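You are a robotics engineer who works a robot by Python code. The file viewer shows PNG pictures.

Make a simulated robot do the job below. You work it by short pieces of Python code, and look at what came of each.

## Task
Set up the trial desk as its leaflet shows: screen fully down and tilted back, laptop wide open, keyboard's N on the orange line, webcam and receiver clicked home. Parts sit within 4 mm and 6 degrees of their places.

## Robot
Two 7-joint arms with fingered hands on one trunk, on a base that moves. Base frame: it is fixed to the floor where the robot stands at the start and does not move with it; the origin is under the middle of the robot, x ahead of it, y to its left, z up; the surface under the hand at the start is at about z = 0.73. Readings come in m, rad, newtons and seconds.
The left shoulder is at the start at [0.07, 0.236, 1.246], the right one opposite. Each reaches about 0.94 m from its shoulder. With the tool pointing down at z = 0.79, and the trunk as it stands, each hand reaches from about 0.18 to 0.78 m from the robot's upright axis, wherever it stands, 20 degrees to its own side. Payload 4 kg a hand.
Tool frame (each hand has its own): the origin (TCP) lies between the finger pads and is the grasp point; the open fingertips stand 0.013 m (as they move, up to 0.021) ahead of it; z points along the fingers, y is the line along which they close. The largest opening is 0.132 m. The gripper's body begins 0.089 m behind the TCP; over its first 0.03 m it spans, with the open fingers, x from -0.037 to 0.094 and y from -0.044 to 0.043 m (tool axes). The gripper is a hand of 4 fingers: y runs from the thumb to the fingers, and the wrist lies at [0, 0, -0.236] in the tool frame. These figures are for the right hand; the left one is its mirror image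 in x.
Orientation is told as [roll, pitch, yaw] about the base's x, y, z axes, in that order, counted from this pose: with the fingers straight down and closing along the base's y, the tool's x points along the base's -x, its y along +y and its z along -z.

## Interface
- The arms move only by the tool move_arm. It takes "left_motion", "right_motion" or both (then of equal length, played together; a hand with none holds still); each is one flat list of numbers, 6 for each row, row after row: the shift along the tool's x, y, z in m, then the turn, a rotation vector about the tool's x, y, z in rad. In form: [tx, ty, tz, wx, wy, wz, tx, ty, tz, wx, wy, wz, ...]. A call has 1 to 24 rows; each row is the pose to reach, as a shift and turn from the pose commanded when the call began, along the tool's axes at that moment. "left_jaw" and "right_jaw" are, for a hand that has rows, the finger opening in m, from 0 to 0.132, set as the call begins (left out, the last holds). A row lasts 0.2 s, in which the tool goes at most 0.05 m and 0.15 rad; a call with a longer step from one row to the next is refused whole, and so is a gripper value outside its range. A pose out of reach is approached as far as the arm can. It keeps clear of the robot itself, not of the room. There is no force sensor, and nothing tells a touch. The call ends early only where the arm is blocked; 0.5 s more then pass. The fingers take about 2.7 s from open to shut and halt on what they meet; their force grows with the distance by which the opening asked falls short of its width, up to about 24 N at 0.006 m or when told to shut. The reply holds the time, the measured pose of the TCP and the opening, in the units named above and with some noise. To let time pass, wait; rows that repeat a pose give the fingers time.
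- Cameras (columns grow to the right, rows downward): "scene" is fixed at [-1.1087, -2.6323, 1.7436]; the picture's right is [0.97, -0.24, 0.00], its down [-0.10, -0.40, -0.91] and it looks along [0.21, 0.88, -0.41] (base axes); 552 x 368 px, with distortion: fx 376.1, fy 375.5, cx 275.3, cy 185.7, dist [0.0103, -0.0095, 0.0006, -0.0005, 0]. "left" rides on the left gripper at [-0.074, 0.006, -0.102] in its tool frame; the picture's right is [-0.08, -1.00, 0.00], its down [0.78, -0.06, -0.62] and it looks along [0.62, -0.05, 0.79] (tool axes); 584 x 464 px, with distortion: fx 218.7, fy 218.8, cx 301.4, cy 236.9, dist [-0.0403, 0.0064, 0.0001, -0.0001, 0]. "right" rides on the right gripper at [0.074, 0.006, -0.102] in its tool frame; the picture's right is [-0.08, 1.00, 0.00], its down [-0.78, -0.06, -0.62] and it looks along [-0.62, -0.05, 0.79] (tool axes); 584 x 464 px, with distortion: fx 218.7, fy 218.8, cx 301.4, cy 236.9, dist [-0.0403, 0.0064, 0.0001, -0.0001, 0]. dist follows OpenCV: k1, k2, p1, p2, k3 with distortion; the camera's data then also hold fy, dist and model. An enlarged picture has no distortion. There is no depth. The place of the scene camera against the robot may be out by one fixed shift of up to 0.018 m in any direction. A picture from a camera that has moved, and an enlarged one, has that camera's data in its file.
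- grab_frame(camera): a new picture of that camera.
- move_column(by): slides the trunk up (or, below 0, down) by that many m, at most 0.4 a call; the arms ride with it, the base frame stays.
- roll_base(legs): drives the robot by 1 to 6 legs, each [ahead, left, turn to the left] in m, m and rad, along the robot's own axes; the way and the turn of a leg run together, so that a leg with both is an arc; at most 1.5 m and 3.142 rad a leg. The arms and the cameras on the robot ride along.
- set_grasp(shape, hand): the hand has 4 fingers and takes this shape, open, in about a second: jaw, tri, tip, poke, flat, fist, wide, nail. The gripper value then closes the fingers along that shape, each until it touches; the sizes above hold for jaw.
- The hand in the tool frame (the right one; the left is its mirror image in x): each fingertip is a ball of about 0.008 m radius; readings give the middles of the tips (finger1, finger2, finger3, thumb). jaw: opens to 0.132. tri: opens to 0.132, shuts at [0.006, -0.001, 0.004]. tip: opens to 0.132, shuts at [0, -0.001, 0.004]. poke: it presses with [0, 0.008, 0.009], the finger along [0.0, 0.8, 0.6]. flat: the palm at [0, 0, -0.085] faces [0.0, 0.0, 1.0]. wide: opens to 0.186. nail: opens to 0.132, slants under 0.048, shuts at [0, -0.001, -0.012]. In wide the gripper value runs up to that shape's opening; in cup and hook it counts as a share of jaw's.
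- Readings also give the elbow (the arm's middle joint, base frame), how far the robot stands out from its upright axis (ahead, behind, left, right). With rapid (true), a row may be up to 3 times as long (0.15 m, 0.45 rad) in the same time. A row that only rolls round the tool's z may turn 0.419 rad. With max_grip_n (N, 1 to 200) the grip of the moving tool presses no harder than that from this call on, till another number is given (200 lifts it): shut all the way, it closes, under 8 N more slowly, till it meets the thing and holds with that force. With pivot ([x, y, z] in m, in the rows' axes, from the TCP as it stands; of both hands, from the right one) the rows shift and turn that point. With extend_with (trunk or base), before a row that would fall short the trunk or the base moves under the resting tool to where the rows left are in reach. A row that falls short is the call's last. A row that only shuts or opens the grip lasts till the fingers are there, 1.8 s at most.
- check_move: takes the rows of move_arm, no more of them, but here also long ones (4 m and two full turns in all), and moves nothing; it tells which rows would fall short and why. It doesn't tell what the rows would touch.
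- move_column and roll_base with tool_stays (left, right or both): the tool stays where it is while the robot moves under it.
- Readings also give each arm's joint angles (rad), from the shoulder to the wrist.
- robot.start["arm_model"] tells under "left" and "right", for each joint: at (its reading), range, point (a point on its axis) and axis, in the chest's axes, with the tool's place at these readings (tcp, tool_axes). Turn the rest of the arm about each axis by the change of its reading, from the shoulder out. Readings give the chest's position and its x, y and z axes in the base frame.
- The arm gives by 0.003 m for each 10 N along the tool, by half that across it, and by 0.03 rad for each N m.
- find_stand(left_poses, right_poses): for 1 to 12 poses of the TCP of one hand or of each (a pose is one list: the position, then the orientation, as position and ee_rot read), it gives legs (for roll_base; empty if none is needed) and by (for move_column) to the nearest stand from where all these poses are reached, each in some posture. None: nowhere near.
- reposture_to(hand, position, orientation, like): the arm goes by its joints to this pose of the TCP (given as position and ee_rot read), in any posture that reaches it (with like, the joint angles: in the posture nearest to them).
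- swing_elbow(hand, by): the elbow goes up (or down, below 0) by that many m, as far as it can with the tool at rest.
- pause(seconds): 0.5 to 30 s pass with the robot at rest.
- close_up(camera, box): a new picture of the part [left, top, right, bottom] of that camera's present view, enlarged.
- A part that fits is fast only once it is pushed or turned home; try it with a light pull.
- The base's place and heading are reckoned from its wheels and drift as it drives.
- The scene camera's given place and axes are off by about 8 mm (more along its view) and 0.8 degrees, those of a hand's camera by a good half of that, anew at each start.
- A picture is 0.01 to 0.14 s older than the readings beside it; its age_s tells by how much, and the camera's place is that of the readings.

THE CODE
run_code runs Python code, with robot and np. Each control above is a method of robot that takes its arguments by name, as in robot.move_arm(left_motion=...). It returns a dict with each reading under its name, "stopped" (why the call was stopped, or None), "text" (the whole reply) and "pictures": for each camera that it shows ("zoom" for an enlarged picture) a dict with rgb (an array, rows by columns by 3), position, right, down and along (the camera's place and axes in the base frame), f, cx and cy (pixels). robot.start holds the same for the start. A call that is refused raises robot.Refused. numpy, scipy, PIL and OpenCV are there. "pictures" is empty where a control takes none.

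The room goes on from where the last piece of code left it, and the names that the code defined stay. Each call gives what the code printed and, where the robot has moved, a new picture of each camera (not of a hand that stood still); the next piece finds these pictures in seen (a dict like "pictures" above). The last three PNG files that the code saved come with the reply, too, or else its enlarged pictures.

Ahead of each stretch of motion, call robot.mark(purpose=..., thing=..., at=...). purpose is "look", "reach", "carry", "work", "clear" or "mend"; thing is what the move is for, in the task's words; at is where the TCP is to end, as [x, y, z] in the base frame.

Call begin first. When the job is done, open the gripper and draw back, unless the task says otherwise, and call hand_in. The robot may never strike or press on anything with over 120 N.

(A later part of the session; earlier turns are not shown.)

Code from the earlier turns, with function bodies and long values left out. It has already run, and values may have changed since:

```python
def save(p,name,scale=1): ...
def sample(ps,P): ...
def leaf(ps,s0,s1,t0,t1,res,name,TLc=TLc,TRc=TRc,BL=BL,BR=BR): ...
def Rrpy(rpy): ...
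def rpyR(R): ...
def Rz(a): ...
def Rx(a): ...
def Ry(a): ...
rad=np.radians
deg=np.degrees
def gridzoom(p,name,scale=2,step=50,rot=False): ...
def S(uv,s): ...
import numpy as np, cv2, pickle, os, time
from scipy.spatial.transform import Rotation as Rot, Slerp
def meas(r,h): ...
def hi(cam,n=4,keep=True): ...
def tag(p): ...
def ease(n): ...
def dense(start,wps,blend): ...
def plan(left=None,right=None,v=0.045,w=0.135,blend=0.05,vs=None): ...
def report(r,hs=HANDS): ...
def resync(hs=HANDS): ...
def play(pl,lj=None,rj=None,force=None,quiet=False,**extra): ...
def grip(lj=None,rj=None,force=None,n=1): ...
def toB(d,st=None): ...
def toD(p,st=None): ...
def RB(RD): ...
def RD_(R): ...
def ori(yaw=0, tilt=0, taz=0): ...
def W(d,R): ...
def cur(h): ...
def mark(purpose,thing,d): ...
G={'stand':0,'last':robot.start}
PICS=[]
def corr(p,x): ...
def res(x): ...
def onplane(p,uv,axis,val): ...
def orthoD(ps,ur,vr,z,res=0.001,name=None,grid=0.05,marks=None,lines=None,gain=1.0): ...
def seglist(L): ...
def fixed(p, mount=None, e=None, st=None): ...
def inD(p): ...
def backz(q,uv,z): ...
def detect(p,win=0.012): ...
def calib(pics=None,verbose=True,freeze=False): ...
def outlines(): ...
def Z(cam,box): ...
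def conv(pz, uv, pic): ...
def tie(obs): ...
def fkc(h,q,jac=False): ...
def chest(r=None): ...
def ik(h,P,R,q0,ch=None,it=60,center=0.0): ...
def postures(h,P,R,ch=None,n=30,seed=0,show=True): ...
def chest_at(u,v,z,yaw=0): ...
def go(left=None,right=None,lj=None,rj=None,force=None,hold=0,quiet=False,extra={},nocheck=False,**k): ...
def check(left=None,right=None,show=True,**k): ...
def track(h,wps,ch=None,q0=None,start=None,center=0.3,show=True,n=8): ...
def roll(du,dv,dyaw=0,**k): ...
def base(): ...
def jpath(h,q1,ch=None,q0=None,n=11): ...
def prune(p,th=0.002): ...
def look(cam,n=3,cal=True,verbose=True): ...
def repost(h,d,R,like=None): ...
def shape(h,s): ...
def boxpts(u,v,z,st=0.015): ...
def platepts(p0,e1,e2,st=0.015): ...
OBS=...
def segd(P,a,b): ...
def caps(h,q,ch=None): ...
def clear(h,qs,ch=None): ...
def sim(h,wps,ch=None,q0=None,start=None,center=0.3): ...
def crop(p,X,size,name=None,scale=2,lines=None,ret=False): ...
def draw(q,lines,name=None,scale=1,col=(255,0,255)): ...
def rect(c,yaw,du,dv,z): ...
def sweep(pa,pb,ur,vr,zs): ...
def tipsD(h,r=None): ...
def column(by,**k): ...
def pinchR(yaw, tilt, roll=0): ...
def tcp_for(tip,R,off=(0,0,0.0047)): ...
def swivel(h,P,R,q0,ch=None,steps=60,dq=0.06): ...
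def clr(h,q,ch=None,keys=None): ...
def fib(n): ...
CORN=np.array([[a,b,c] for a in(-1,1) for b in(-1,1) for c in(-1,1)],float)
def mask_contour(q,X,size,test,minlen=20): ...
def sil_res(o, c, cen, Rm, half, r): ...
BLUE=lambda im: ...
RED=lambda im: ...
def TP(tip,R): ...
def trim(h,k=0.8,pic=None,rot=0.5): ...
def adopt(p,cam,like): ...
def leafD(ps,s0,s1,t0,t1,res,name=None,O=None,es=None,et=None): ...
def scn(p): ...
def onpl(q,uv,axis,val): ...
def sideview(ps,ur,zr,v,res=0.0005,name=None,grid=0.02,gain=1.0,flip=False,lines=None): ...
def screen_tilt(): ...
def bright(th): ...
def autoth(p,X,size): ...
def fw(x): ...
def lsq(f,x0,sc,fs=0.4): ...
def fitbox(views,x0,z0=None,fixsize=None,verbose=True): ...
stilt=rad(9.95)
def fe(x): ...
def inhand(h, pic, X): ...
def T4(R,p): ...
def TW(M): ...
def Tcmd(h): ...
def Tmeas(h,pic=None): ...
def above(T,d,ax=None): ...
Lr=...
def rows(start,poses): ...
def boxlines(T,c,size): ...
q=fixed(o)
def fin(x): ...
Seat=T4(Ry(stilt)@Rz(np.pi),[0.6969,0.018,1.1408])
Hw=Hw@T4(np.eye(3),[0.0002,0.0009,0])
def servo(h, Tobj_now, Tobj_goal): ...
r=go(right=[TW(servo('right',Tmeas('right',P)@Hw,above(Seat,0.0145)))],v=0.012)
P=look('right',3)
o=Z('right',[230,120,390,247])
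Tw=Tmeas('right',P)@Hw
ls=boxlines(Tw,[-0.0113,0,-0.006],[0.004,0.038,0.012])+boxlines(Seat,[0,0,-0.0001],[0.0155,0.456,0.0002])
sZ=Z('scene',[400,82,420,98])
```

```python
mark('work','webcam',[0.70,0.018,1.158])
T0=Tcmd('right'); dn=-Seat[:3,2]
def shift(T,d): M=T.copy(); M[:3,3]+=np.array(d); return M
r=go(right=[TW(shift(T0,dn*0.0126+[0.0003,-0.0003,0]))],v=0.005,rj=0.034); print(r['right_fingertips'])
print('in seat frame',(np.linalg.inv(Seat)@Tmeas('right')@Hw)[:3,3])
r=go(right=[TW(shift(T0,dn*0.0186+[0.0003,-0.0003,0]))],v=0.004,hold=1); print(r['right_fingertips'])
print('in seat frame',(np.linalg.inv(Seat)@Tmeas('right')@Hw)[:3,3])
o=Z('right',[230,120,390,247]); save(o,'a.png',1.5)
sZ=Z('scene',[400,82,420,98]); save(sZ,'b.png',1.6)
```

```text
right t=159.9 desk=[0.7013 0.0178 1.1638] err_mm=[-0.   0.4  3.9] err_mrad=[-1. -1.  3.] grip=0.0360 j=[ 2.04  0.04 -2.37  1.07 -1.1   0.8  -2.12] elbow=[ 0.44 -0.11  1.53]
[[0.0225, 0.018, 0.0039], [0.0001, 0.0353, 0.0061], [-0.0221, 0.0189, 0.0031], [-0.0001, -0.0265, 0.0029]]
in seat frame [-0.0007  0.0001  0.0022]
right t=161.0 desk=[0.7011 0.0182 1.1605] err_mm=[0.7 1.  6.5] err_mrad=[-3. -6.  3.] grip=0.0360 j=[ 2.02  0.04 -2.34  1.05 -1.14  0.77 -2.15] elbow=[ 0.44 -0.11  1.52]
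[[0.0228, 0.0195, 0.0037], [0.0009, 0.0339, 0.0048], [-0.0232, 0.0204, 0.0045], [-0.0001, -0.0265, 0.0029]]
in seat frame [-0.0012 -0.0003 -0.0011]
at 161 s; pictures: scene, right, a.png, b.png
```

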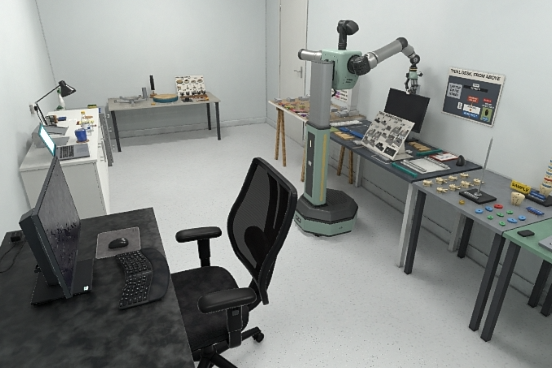

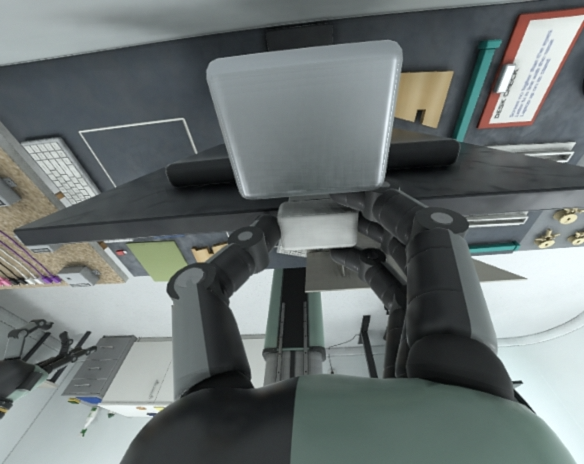

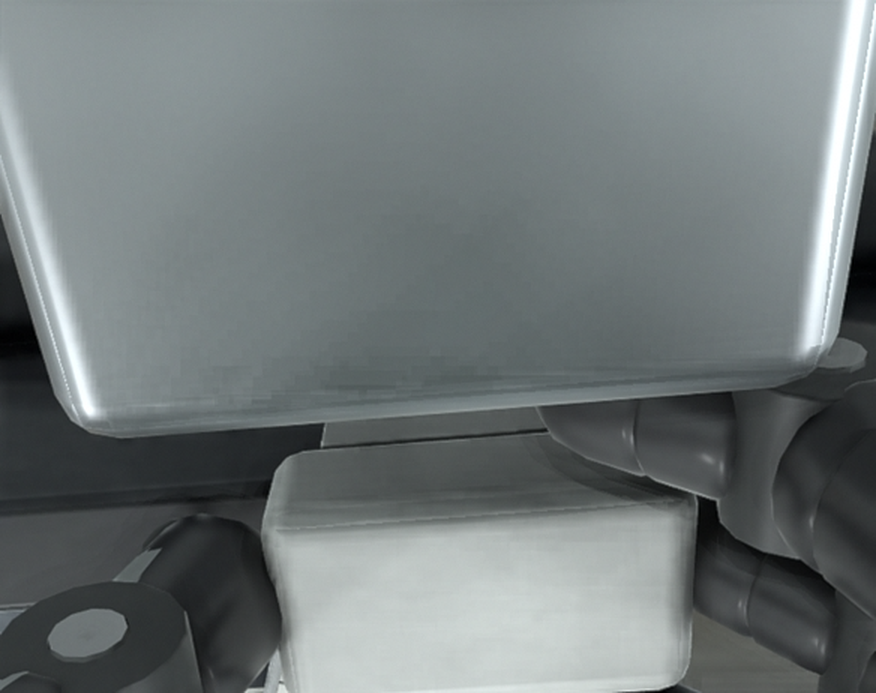

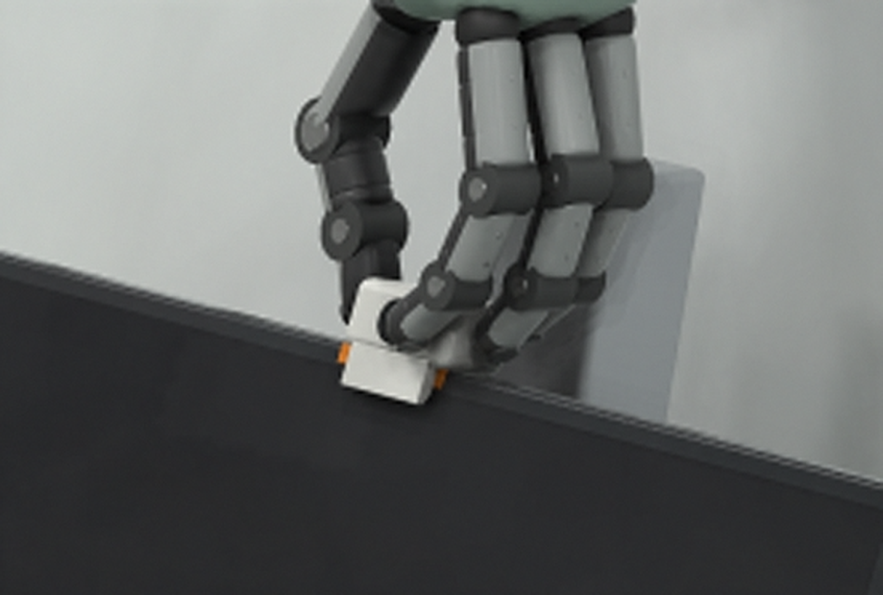

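```python
def edgepos(img,axis,lo,hi,band,sign):
    g=img.astype(float).mean(-1); prof=g[band[0]:band[1]].mean(0) if axis==1 else g[:,band[0]:band[1]].mean(1)
    d=np.gradient(cv2.GaussianBlur(prof[None],(0,0),1.2)[0])*sign; k=lo+int(np.argmax(d[lo:hi])); return k+(d[k-1]-d[k+1])/(2*(d[k-1]-2*d[k]+d[k+1]))
def planeview(ps,T,xr,yr,res,z=0.0):
    # image right = T's x, image down = T's y
    X_,Y_=np.meshgrid(np.arange(xr[0],xr[1],res),np.arange(yr[0],yr[1],res))
    P_=T[:3,3]+X_[...,None]*T[:3,0]+Y_[...,None]*T[:3,1]+z*T[:3,2]
    return sample([inD(p) for p in (ps if isinstance(ps,list) else [ps])],P_)
def webcam_v():
    P=look('right',3,verbose=False); o=Z('right',[240,160,380,271])
    Tt=T4(np.stack([Seat[:3,1],Seat[:3,0],-Seat[:3,2]],1),Seat[:3,3]+Seat[:3,2]*0.019)
    im=planeview(o,Tt,(-0.04,0.04),(-0.025,0.025),0.0001)
    l=edgepos(im,1,100,260,(170,210),1); r_=edgepos(im,1,560,720,(170,210),-1)
    return im,((l+r_)/2*0.0001-0.04,(r_-l)*0.0001)
im1,m=webcam_v(); print('offset to the right, width',m)
r=go(right=[TW(shift(T0,dn*0.0146+[0.0003,0.0035,0]))],v=0.004,hold=1); print(r['right_fingertips'])
im2,m=webcam_v(); print('offset to the right, width',m)
save(np.hstack([im1,im2]),'a.png')
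```

```text
offset to the right, width (np.float64(0.0036182812583732335), np.float64(0.047459666048022126))
right t=162.1 desk=[0.7013 0.0215 1.1618] err_mm=[0.4 0.4 3.8] err_mrad=[-4. -1.  3.] grip=0.0363 j=[ 2.02  0.04 -2.34  1.05 -1.15  0.78 -2.14] elbow=[ 0.44 -0.11  1.53]
[[0.0228, 0.0195, 0.0037], [0.0009, 0.0339, 0.0048], [-0.0232, 0.0204, 0.0045], [-0.0001, -0.0274, 0.002]]
offset to the right, width (np.float64(0.001285448791805921), np.float64(0.04772295755239153))
at 162 s; pictures: scene, right, a.png
```

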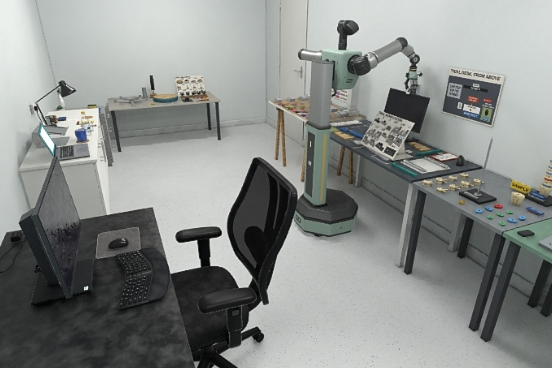

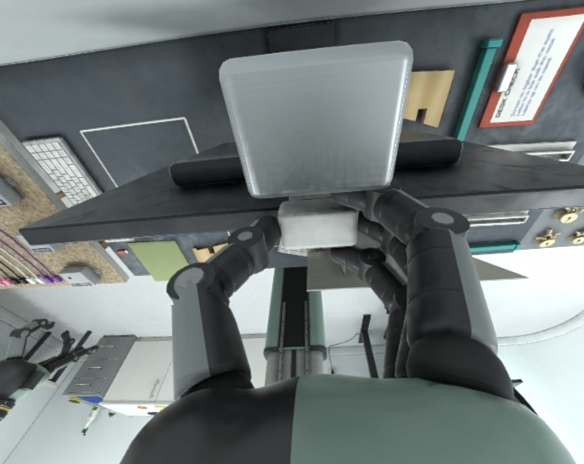

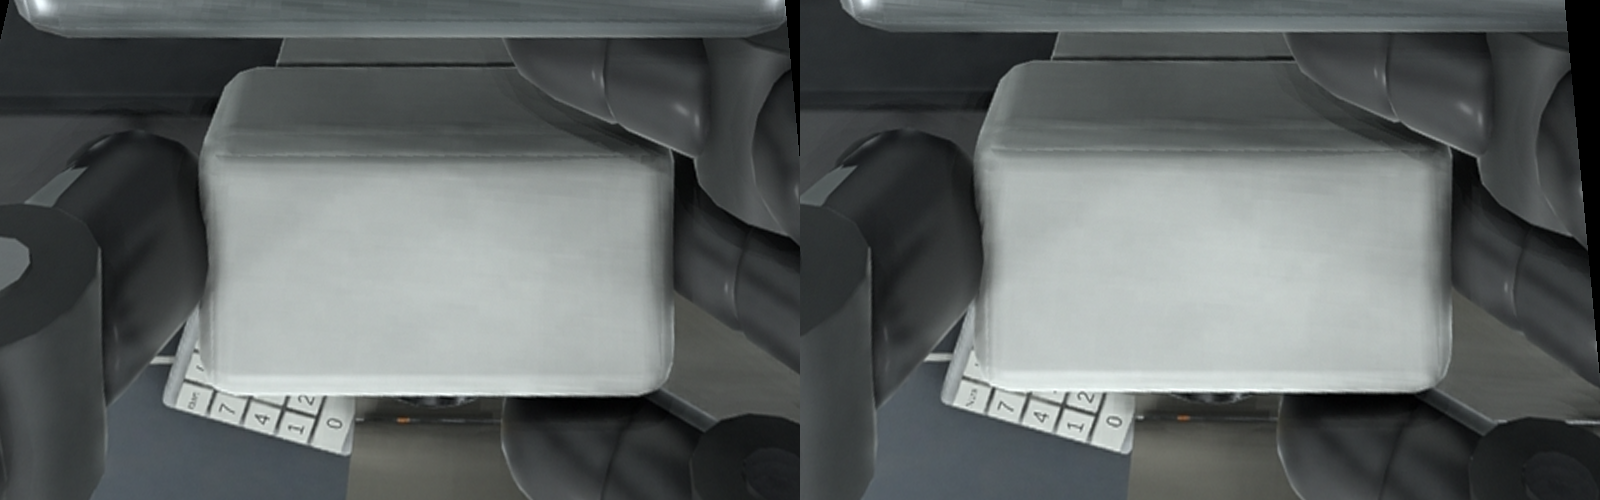

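```python
lat=np.array([0.0003,0.0050,0])
r=go(right=[TW(shift(T0,dn*0.0140+lat)),TW(shift(T0,dn*0.0205+lat))],v=0.004,hold=2,blend=0); print(r['right_fingertips'])
im1,m=webcam_v(); print('offset to the right, width',m)
sA=Z('scene',[400,82,420,98])
r=go(right=[TW(shift(T0,dn*0.0105+lat))],v=0.006,hold=1); print(r['right_fingertips'])
print('in seat frame',(np.linalg.inv(Seat)@Tmeas('right')@Hw)[:3,3])
sB=Z('scene',[400,82,420,98])
save(np.hstack([sA['rgb'],sB['rgb']]),'a.png',1.4)
```

```text
right t=163.2 desk=[0.7009 0.022  1.1602] err_mm=[ 1.1 -0.5  8. ] err_mrad=[-5. -7. -0.] grip=0.0363 j=[ 2.02  0.04 -2.34  1.05 -1.14  0.77 -2.14] elbow=[ 0.44 -0.11  1.52]
[[0.023, 0.0199, 0.0038], [0.0009, 0.0339, 0.0048], [-0.0232, 0.0204, 0.0045], [-0.0006, -0.0261, 0.0028]]
offset to the right, width (np.float64(0.0006014732320893043), np.float64(0.0476602715355936))
right t=164.3 desk=[0.7012 0.021  1.1627] err_mm=[-0.1 -1.7  0.7] err_mrad=[-1.  1.  0.] grip=0.0358 j=[ 2.02  0.03 -2.34  1.04 -1.15  0.78 -2.14] elbow=[ 0.44 -0.11  1.53]
[[0.023, 0.0199, 0.0038], [-0.0003, 0.0354, 0.0061], [-0.0235, 0.0208, 0.0043], [0.0001, -0.0276, 0.0044]]
in seat frame [-0.0008 -0.0031  0.0011]
at 164 s; pictures: scene, a.png
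```

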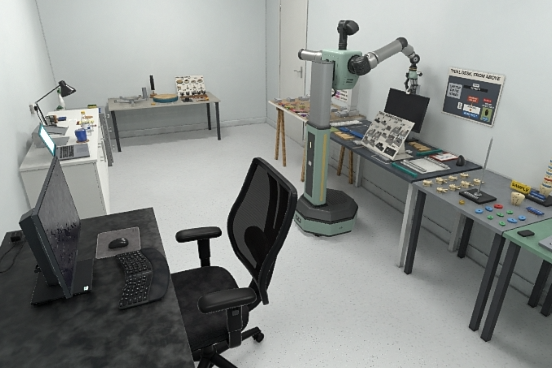

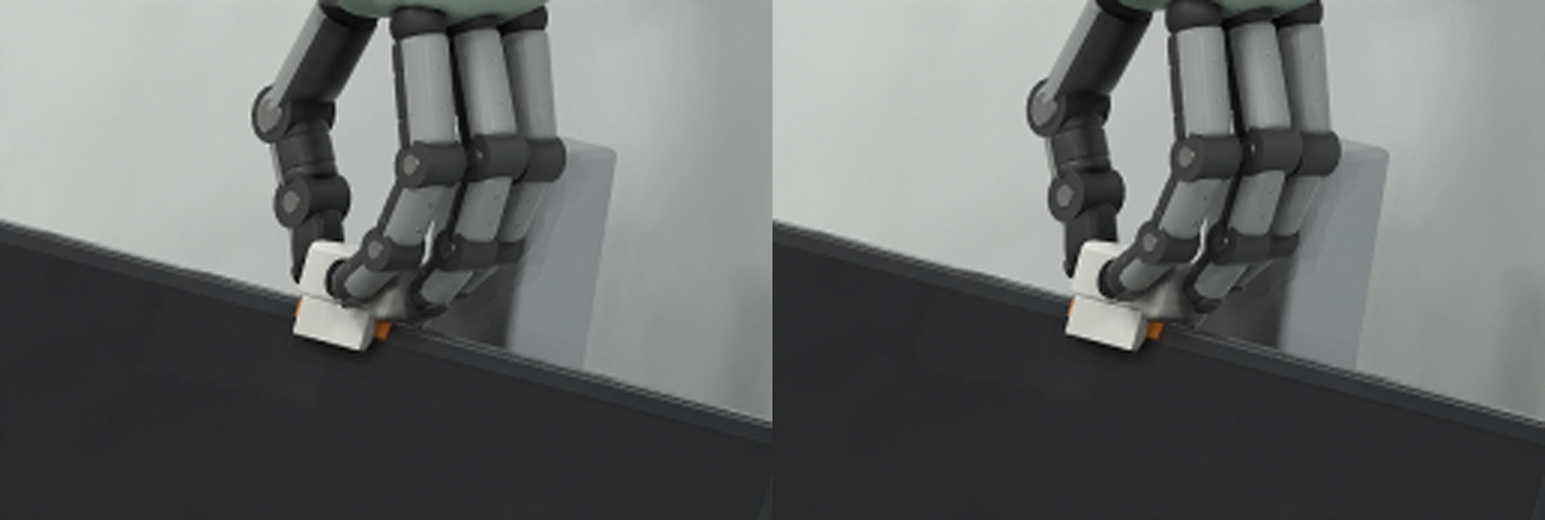

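```python
def shift_px(A,B,box):
    a=cv2.cvtColor(A['rgb'],cv2.COLOR_RGB2GRAY).astype(np.float32)[box[1]:box[3],box[0]:box[2]]; b=cv2.cvtColor(B['rgb'],cv2.COLOR_RGB2GRAY).astype(np.float32)[box[1]:box[3],box[0]:box[2]]
    M=np.eye(2,3,dtype=np.float32); cc,M=cv2.findTransformECC(a,b,M,cv2.MOTION_TRANSLATION); return M[:,2],cc
r=go(right=[TW(shift(T0,dn*0.0080+lat))],v=0.005,hold=1); print(r['right_fingertips'])
sC=Z('scene',[400,82,420,98]); mmpx=3.1/sC['f']*1000
for nm,s_ in (('B',sB),('C',sC)):
    d,cc=shift_px(sA,s_,(200,228,262,260)); d2,c2=shift_px(sA,s_,(20,140,160,230)); print(nm,'leg moved mm',d*mmpx,cc,'screen edge moved mm',d2*mmpx)
save(np.hstack([sA['rgb'],sC['rgb']]),'a.png',1.4)
```

```text
right t=164.8 desk=[0.7013 0.0218 1.1642] err_mm=[-0.5 -1.  -0.3] err_mrad=[-1.  1.  0.] grip=0.0354 j=[ 2.03  0.04 -2.34  1.04 -1.15  0.79 -2.15] elbow=[ 0.44 -0.11  1.53]
[[0.0231, 0.0205, 0.005], [0.0005, 0.0354, 0.0072], [-0.023, 0.022, 0.005], [0.0001, -0.0276, 0.0044]]
B leg moved mm [ 0.0276 -0.0066] 0.9985376788250787 screen edge moved mm [-0.0752 -0.0092]
C leg moved mm [ 0.0296 -0.0135] 0.9972291832728718 screen edge moved mm [-0.069 -0.012]
at 165 s; pictures: scene, a.png
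```

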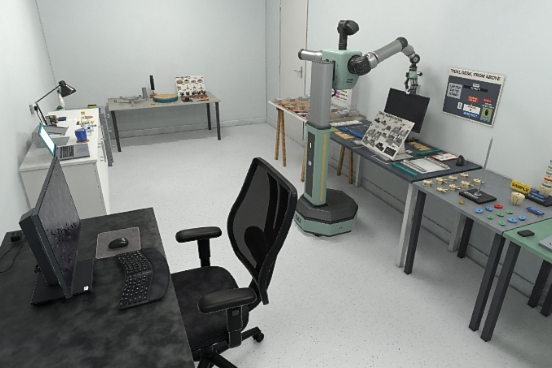

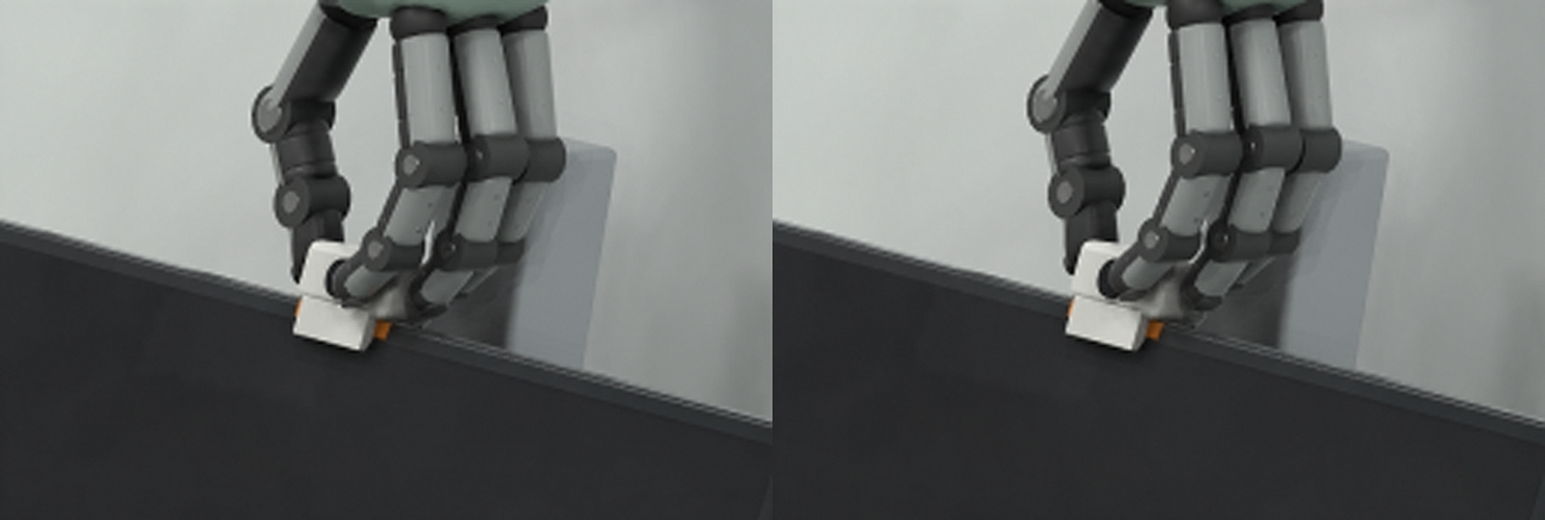

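```python
mark('clear','webcam',[0.56,-0.10,1.21])
go(right=[TW(shift(T0,dn*0.0112+lat))],rj=0.07,hold=4,quiet=True)
p,R=cur('right')
r=go(right=[W(p+[0.003,0,0.04],R),W([0.60,-0.06,1.22],ori(120)),W([0.52,-0.16,1.19],ori(40))])
P=look('right',3)
for z in (0.735,0.752):
    A=orthoD(PICS[0],(0.32,0.60),(-0.64,-0.385),z,0.0004); B=orthoD(PICS[3],(0.32,0.60),(-0.64,-0.385),z,0.0004)
print('rail top z',sweep(PICS[0],PICS[3],(0.545,0.572),(-0.60,-0.42),np.arange(0.740,0.765,0.0005)),sweep(PICS[0],PICS[3],(0.35,0.38),(-0.62,-0.39),np.arange(0.740,0.765,0.0005)))
orthoD(PICS[3],(0.32,0.60),(-0.64,-0.385),0.751,0.0003,'a.png',0.01)
orthoD(PICS[0],(0.32,0.60),(-0.64,-0.385),0.751,0.0003,'b.png',0.01);
```

```text
right t=171.2 desk=[ 0.5196 -0.1588  1.1917] err_mm=[-0.7  1.1  1.7] err_mrad=[ 1. -3.  1.] grip=0.0694 j=[ 2.29  0.85 -2.16  2.02 -1.35  0.39  0.38] elbow=[ 0.31 -0.36  1.54]
pic 26 right n 25 ['holdu0', 'holdu1', 'holdv0', 'holdv1', 'kb', 'numu0', 'numv0', 'numv1', 'orange'] e [ 0.4 -0.9  0.6  0.4  0.1  0.2] stand [174.8  -0.3   3.1] z 0.7302
rail top z (np.float64(0.7509999999999988), np.float32(0.9832757)) (np.float64(0.7534999999999985), np.float32(0.87757033))
at 171 s; pictures: scene, right, a.png, b.png
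```

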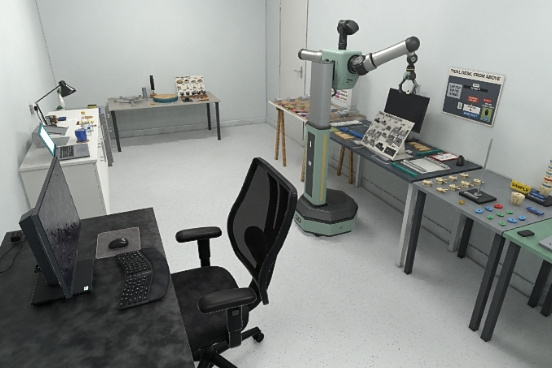

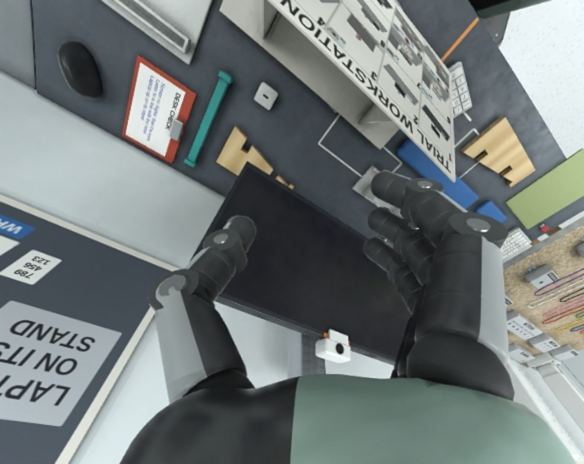

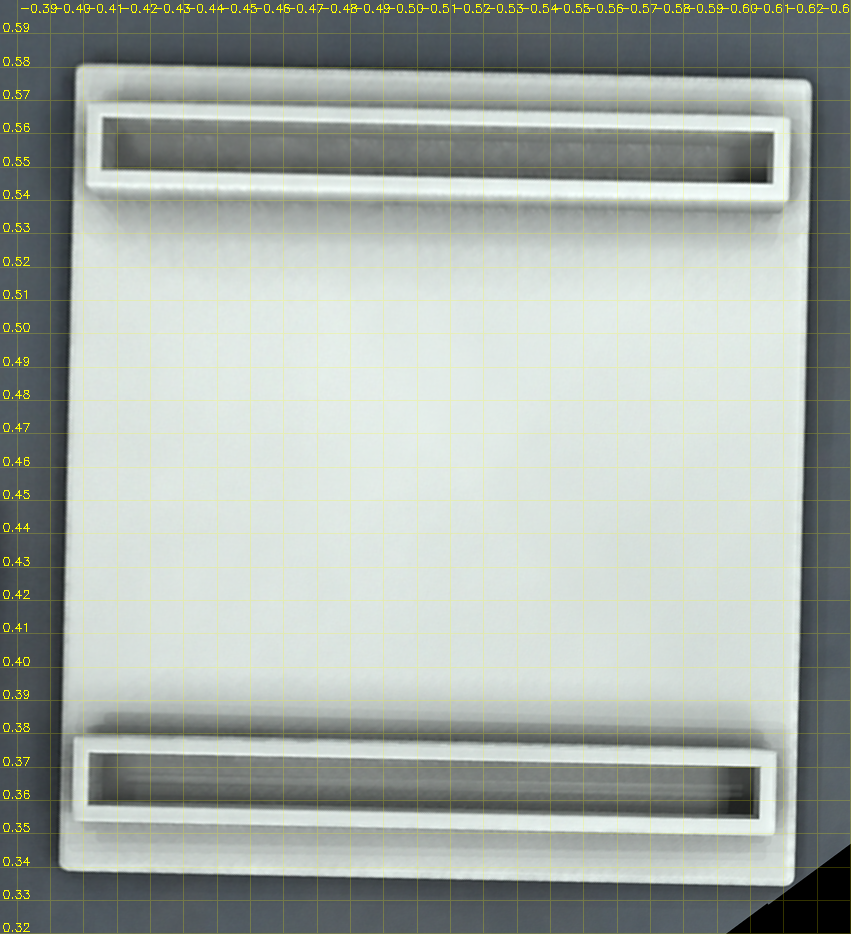

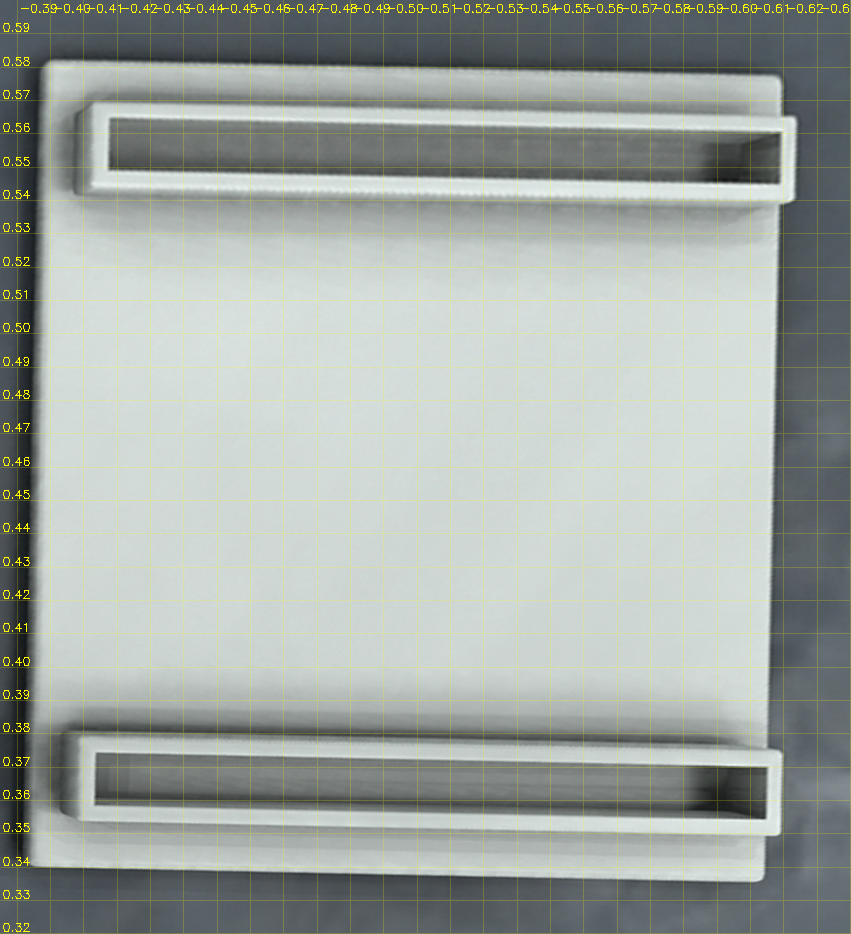

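```python
sL=Z('scene',[290,150,440,290]); q=scn(sL)
orthoD(q,(-0.45,0.9),(-1.0,1.0),0.0,0.0015,'a.png',0.1)
orthoD(P,(0.2,0.7),(-0.45,0.1),0.7495,0.0006,'b.png',0.02)
print(G['last']['stands out'],base())
```

```text
[0.532, 0.288, 0.646, 0.559] (array([0.0463, 0.1148]), np.float64(0.07122597876312874))
at 171 s; pictures: a.png, b.png
```

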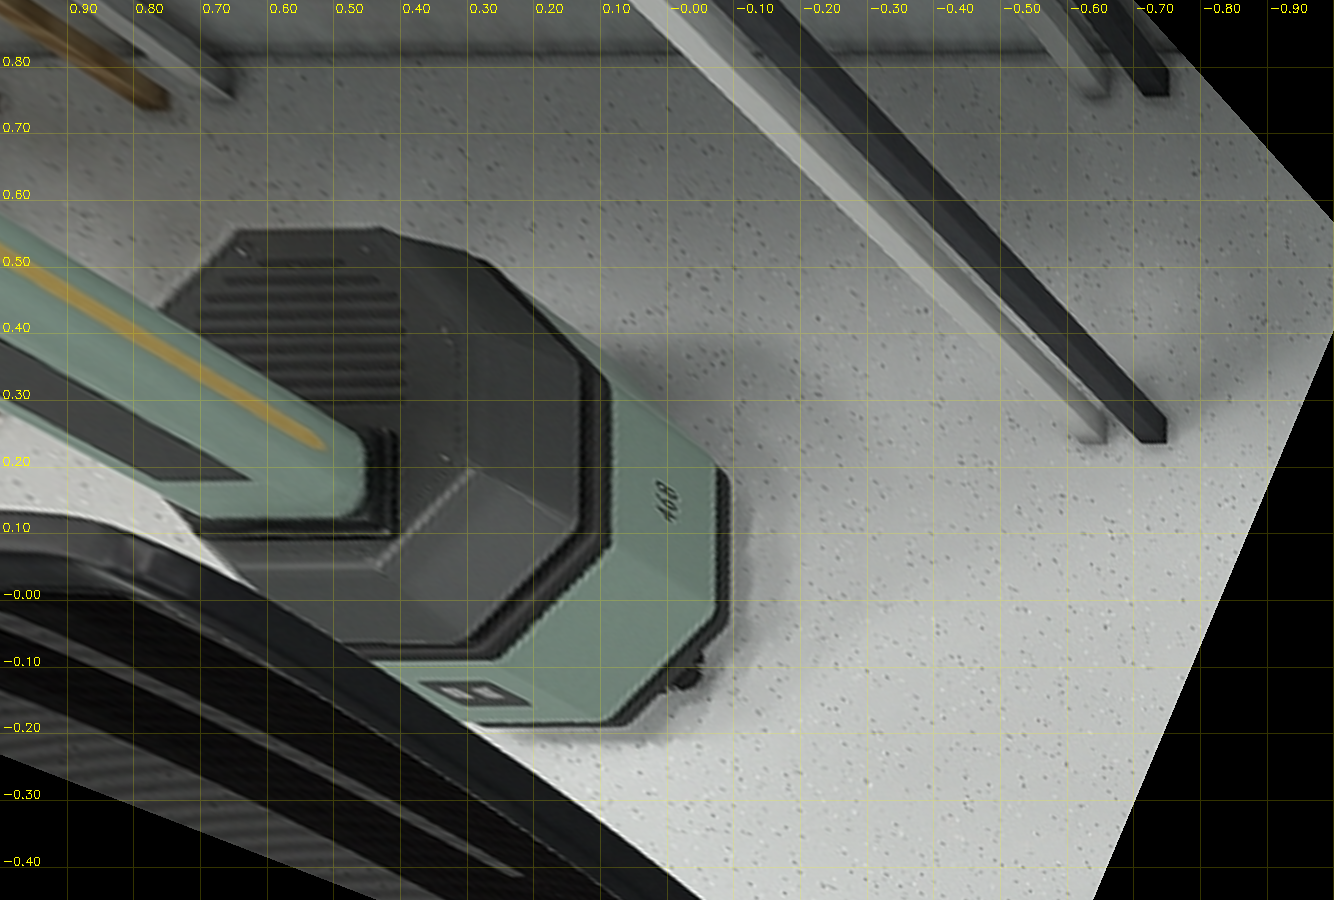

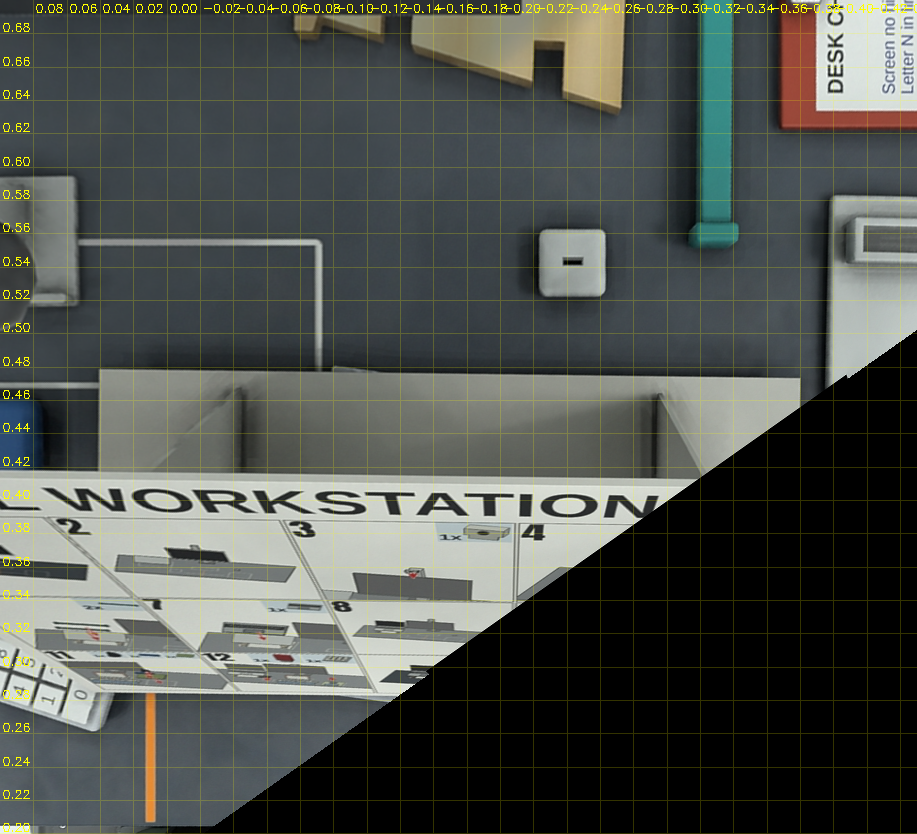

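```python
def segseg(a,b,c,d):
    t=np.linspace(0,1,15)[:,None]; return segd(a+(b-a)*t,c,d)
def armarm(ql,qr,ch=None):
    return min((round(float(segseg(a,b,c,d)-r1-r2),3),n1,n2) for n1,a,b,r1 in caps('left',ql,ch) for n2,c,d,r2 in caps('right',qr,ch))
OBS['leaflet']=platepts([0.283,-0.38,0.748],[0,0.42,0],[0.149,0,0.262])
def ikD(h,d,R,q0,ch):
    q,e,pts,mg=ik(h,*W(d,R),q0,ch,center=0.2,it=80); return q,e,mg,toD(pts[3])
qL=np.array(G['last']['left_joint angles']); qR=np.array(G['last']['right_joint angles'])
for (bu,bv,hd) in ((-0.05,-0.44,0),(-0.06,-0.50,20),(-0.07,-0.52,28)):
    ch=chest_at(bu,bv,1.22,hd)
    a=ikD('left',[0.3645,-0.515,0.748],ori(88.8),[1.4,0.6,-1.9,1.6,-1.2,-0.2,-1],ch); b=ikD('right',[0.5548,-0.5065,0.748],ori(88.8),[1.4,0.6,-1.9,1.6,-1.2,-0.2,-0.5],ch)
    print((bu,bv,hd),[np.round(x,2) for x in a],[np.round(x,2) for x in b],armarm(a[0],b[0],ch)); clear('left',[a[0]],ch)
ch=chest_at(-0.01,0.40,1.22,0)
a=ikD('left',[0.583,0.511,0.748],ori(0),[1.4,0.6,-1.9,1.6,-1.2,-0.2,-2],ch); b=ikD('right',[0.583,0.321,0.748],ori(0),[1.4,0.6,-1.9,1.6,-1.2,-0.2,0.5],ch)
print([np.round(x,2) for x in a],[np.round(x,2) for x in b],armarm(a[0],b[0],ch)); clear('right',[b[0]],ch)
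```

```text
(-0.05, -0.44, 0) [array([ 1.45, -0.06, -1.95,  1.53, -1.2 , -0.11, -0.  ]), np.float64(0.0), np.float64(0.27), array([ 0.36, -0.25,  1.17])] [array([ 1.42,  0.12, -1.88,  0.98, -1.22,  0.05, -0.65]), np.float64(0.0), np.float64(0.25), array([ 0.36, -0.69,  1.16])] (0.034, 'fore', 'fore')
  clearance {'leaflet': (0.041, 'cam'), 'desk': (0.099, 'cam')}
(-0.06, -0.5, 20) [array([ 1.39, -0.29, -1.91,  1.29, -1.25, -0.08, -0.34]), np.float64(0.0), np.float64(0.11), array([ 0.26, -0.27,  1.15])] [array([ 1.43,  0.53, -1.86,  1.32, -1.19, -0.03, -0.4 ]), np.float64(0.0), np.float64(0.27), array([ 0.43, -0.73,  1.17])] (0.073, 'fore', 'fore')
  clearance {'leaflet': (0.041, 'cam'), 'desk': (0.099, 'cam')}
(-0.07, -0.52, 28) [array([ 1.31, -0.4 , -1.83,  1.11, -1.32, -0.14, -0.56]), np.float64(0.0), np.float64(0.0), array([ 0.22, -0.29,  1.13])] [array([ 1.41,  0.7 , -1.83,  1.4 , -1.19, -0.06, -0.35]), np.float64(0.0), np.float64(0.27), array([ 0.44, -0.74,  1.17])] (0.078, 'fore', 'fore')
  clearance {'leaflet': (0.041, 'cam'), 'desk': (0.099, 'cam')}
[array([ 1.48,  0.25, -1.98,  1.17, -1.14,  0.08, -2.19]), np.float64(0.0), np.float64(0.33), array([0.4 , 0.69, 1.18])] [array([ 1.42,  0.18, -1.87,  1.08, -1.21,  0.02,  0.93]), np.float64(0.0), np.float64(0.25), array([0.4 , 0.13, 1.16])] (0.095, 'fore', 'fore')
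  clearance {'screen': (0.053, 'hand'), 'desk': (0.099, 'cam')}
at 171 s; pictures: none, as the robot has not moved
```

```python
mark('reach','base plate',[0.46,-0.51,0.748])
shape('left','jaw')
b,hd=base()
r=roll(-0.06-b[0],-0.46-b[1],12-hd)
P=look('right',3); P2=look('left',3)
Rpl=ori(88.8)
Ll=[W([0.28,-0.05,1.07],ori(98)),W([0.355,-0.42,1.075],Rpl),W([0.364,-0.518,1.05],Rpl),W([0.364,-0.518,0.99],Rpl)]
Lr=[W([0.50,-0.60,1.14],ori(65)),W([0.545,-0.54,1.07],Rpl),W([0.5548,-0.50,1.04],Rpl),W([0.5548,-0.497,0.99],Rpl)]
a=sim('left',Ll); b=sim('right',Lr); print(armarm(a,b)); check(left=Ll,right=Lr);
```

```text
jaw 0.1308 [[-0.0227, 0.0731, 0.007], [-0.0001, 0.074, 0.0067], [0.0229, 0.0757, 0.0046], [0.0005, -0.0709, 0.0049]]
left t=175.9 desk=[0.1146 0.1262 1.0124] err_mm=[0. 0. 0.] err_mrad=[0. 0. 0.] grip=0.1315 j=[ 1.4   1.78 -1.66  2.04 -1.33 -0.09 -1.32] elbow=[-0.16  0.11  1.4 ]
right t=175.9 desk=[ 0.4702 -0.6215  1.1928] err_mm=[0. 0. 0.] err_mrad=[0. 0. 0.] grip=0.0694 j=[ 2.29  0.86 -2.16  2.02 -1.36  0.39  0.38] elbow=[ 0.32 -0.87  1.54]
base [-0.0557 -0.4573  0.    ] 12.962776369206653
pic 27 right n 18 ['padu0', 'padv0', 'padv1', 'standu1'] e [-0.8  0.  -0.1  0.   0.  -0.2] stand [182.7  -2.9  -0.3] z 0.7302
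pic 28 left n 36 ['holdu0', 'holdu1', 'holdv1', 'kb', 'numu0', 'numv0', 'numv1', 'orange', 'padu0', 'padv0', 'padv1', 'standv0'] e [-0.5 -0.1 -0.2  0.2 -0.2 -0. ] stand [183.1  -3.7  -0.1] z 0.7302
  worst 0.0000 minmargin 0.00 [ 1.64 -0.27 -1.94  1.49 -1.19  0.1  -0.05] elbow [ 0.31 -0.26  1.41] j5 [ 0.36 -0.52  1.3 ]
  clearance {'leaflet': (0.105, 'cam')}
  worst 0.0000 minmargin 0.10 [ 1.63  0.45 -1.97  1.41 -1.21  0.11 -0.36] elbow [ 0.41 -0.72  1.4 ] j5 [ 0.55 -0.49  1.3 ]
  clearance {}
(0.066, 'fore', 'fore')
check(20 rows): ['every row is in reach']
at 176 s; pictures: scene, right, left, 639_zoom.png, 640_zoom.png, 641_zoom.png
```

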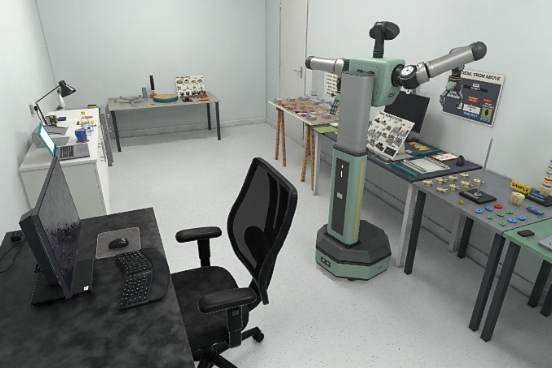

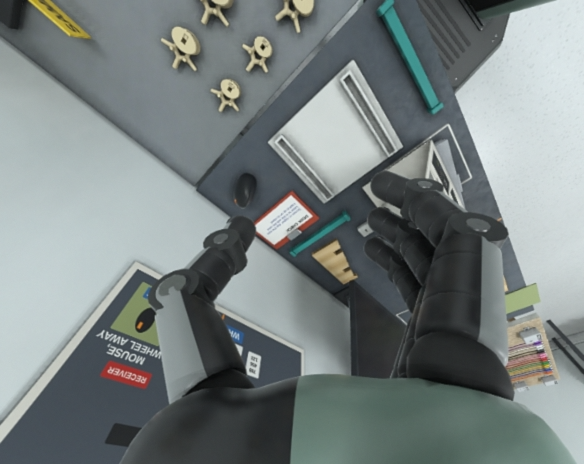

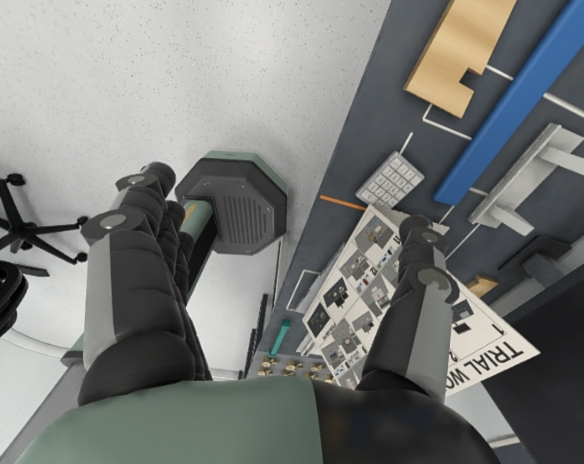

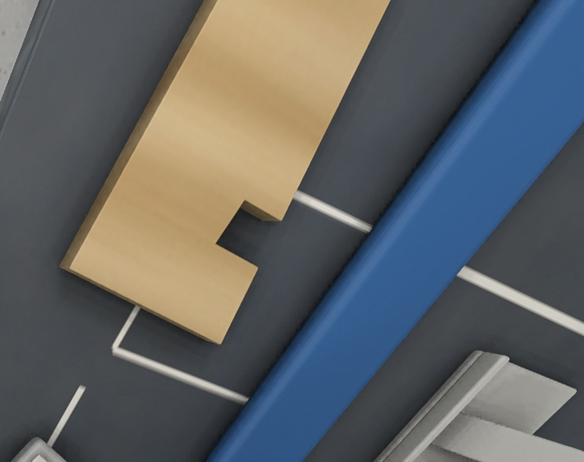

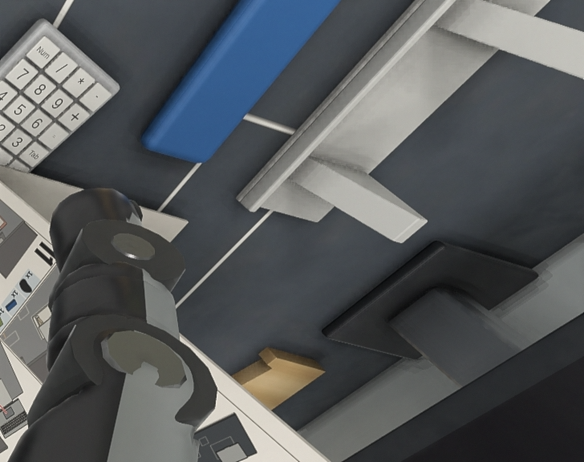

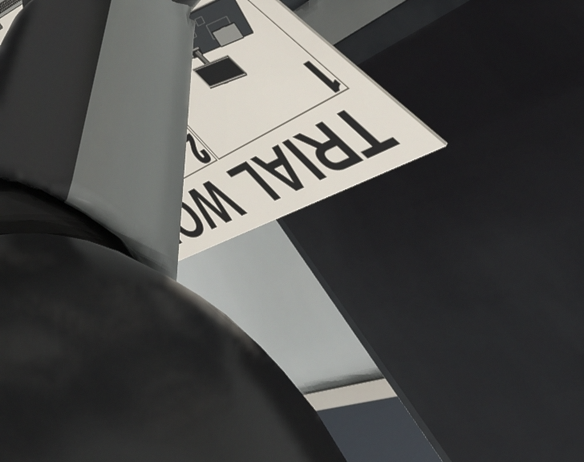

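```python
def dummy(): save(np.zeros((8,8,3),np.uint8),'z.png')
r=go(left=Ll,right=Lr,lj=0.05,rj=0.05)
r=column(-0.20)
print(armarm(r['left_joint angles'],r['right_joint angles'])); clear('left',[r['left_joint angles']])
P=look('right',3); P2=look('left',3)
pl0=(0.4596,-0.5045,-1.2)
def plate_lines(c,z=0.7495):
    out=[]
    for s_ in (-1,1):
        cc=np.array([c[0],c[1],0])+Rz(rad(c[2]))@np.array([s_*0.095,0,0]); out+=[rect(cc,c[2],0.016,0.2013,z),rect(cc,c[2],0.025,0.211,z)]
    return out
A=orthoD(P,(0.33,0.59),(-0.64,-0.37),0.7495,0.0004,'a.png',0.02,lines=plate_lines(pl0)); B=orthoD(P2,(0.33,0.59),(-0.64,-0.37),0.7495,0.0004,'b.png',0.02,lines=plate_lines(pl0))
```

```text
left t=181.1 desk=[ 0.3644 -0.5184  0.992 ] err_mm=[ 0.5 -0.3  2. ] err_mrad=[1. 0. 2.] grip=0.0507 j=[ 1.67 -0.28 -1.96  1.5  -1.16  0.12 -0.02] elbow=[ 0.31 -0.26  1.41]
right t=181.1 desk=[ 0.5554 -0.4962  0.9898] err_mm=[ 0.4  0.9 -0.2] err_mrad=[-2.  3. -7.] grip=0.0501 j=[ 1.75  0.4  -2.19  1.47 -1.04  0.22 -0.24] elbow=[ 0.41 -0.71  1.44]
left t=184.2 desk=[ 0.3642 -0.5185  0.7913] err_mm=[ 0.3 -0.5  1.3] err_mrad=[1. 0. 2.] grip=0.0507 j=[ 1.66 -0.28 -1.96  1.5  -1.17  0.11 -0.02] elbow=[ 0.3  -0.26  1.21]
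right t=184.2 desk=[ 0.5554 -0.4974  0.7893] err_mm=[ 0.6 -0.3 -0.7] err_mrad=[-2.  3.  0.] grip=0.0501 j=[ 1.76  0.39 -2.2   1.47 -1.03  0.23 -0.25] elbow=[ 0.41 -0.71  1.24]
chest z 1.1956
(0.064, 'fore', 'fore')
  clearance {'leaflet': (0.043, 'cam')}
pic 29 right n 10 ['holdv0', 'padu0', 'padv0'] e [ 0.5  7.   6.2 -2.9 -0.8  0.7] stand [183.2  -2.8   0.5] z 0.7302
pic 30 left n 0 [] e [0. 0. 0. 0. 0. 0.] stand [183.2  -2.8   0.5] z 0.7302
at 184 s; pictures: scene, right, left, a.png, b.png
```

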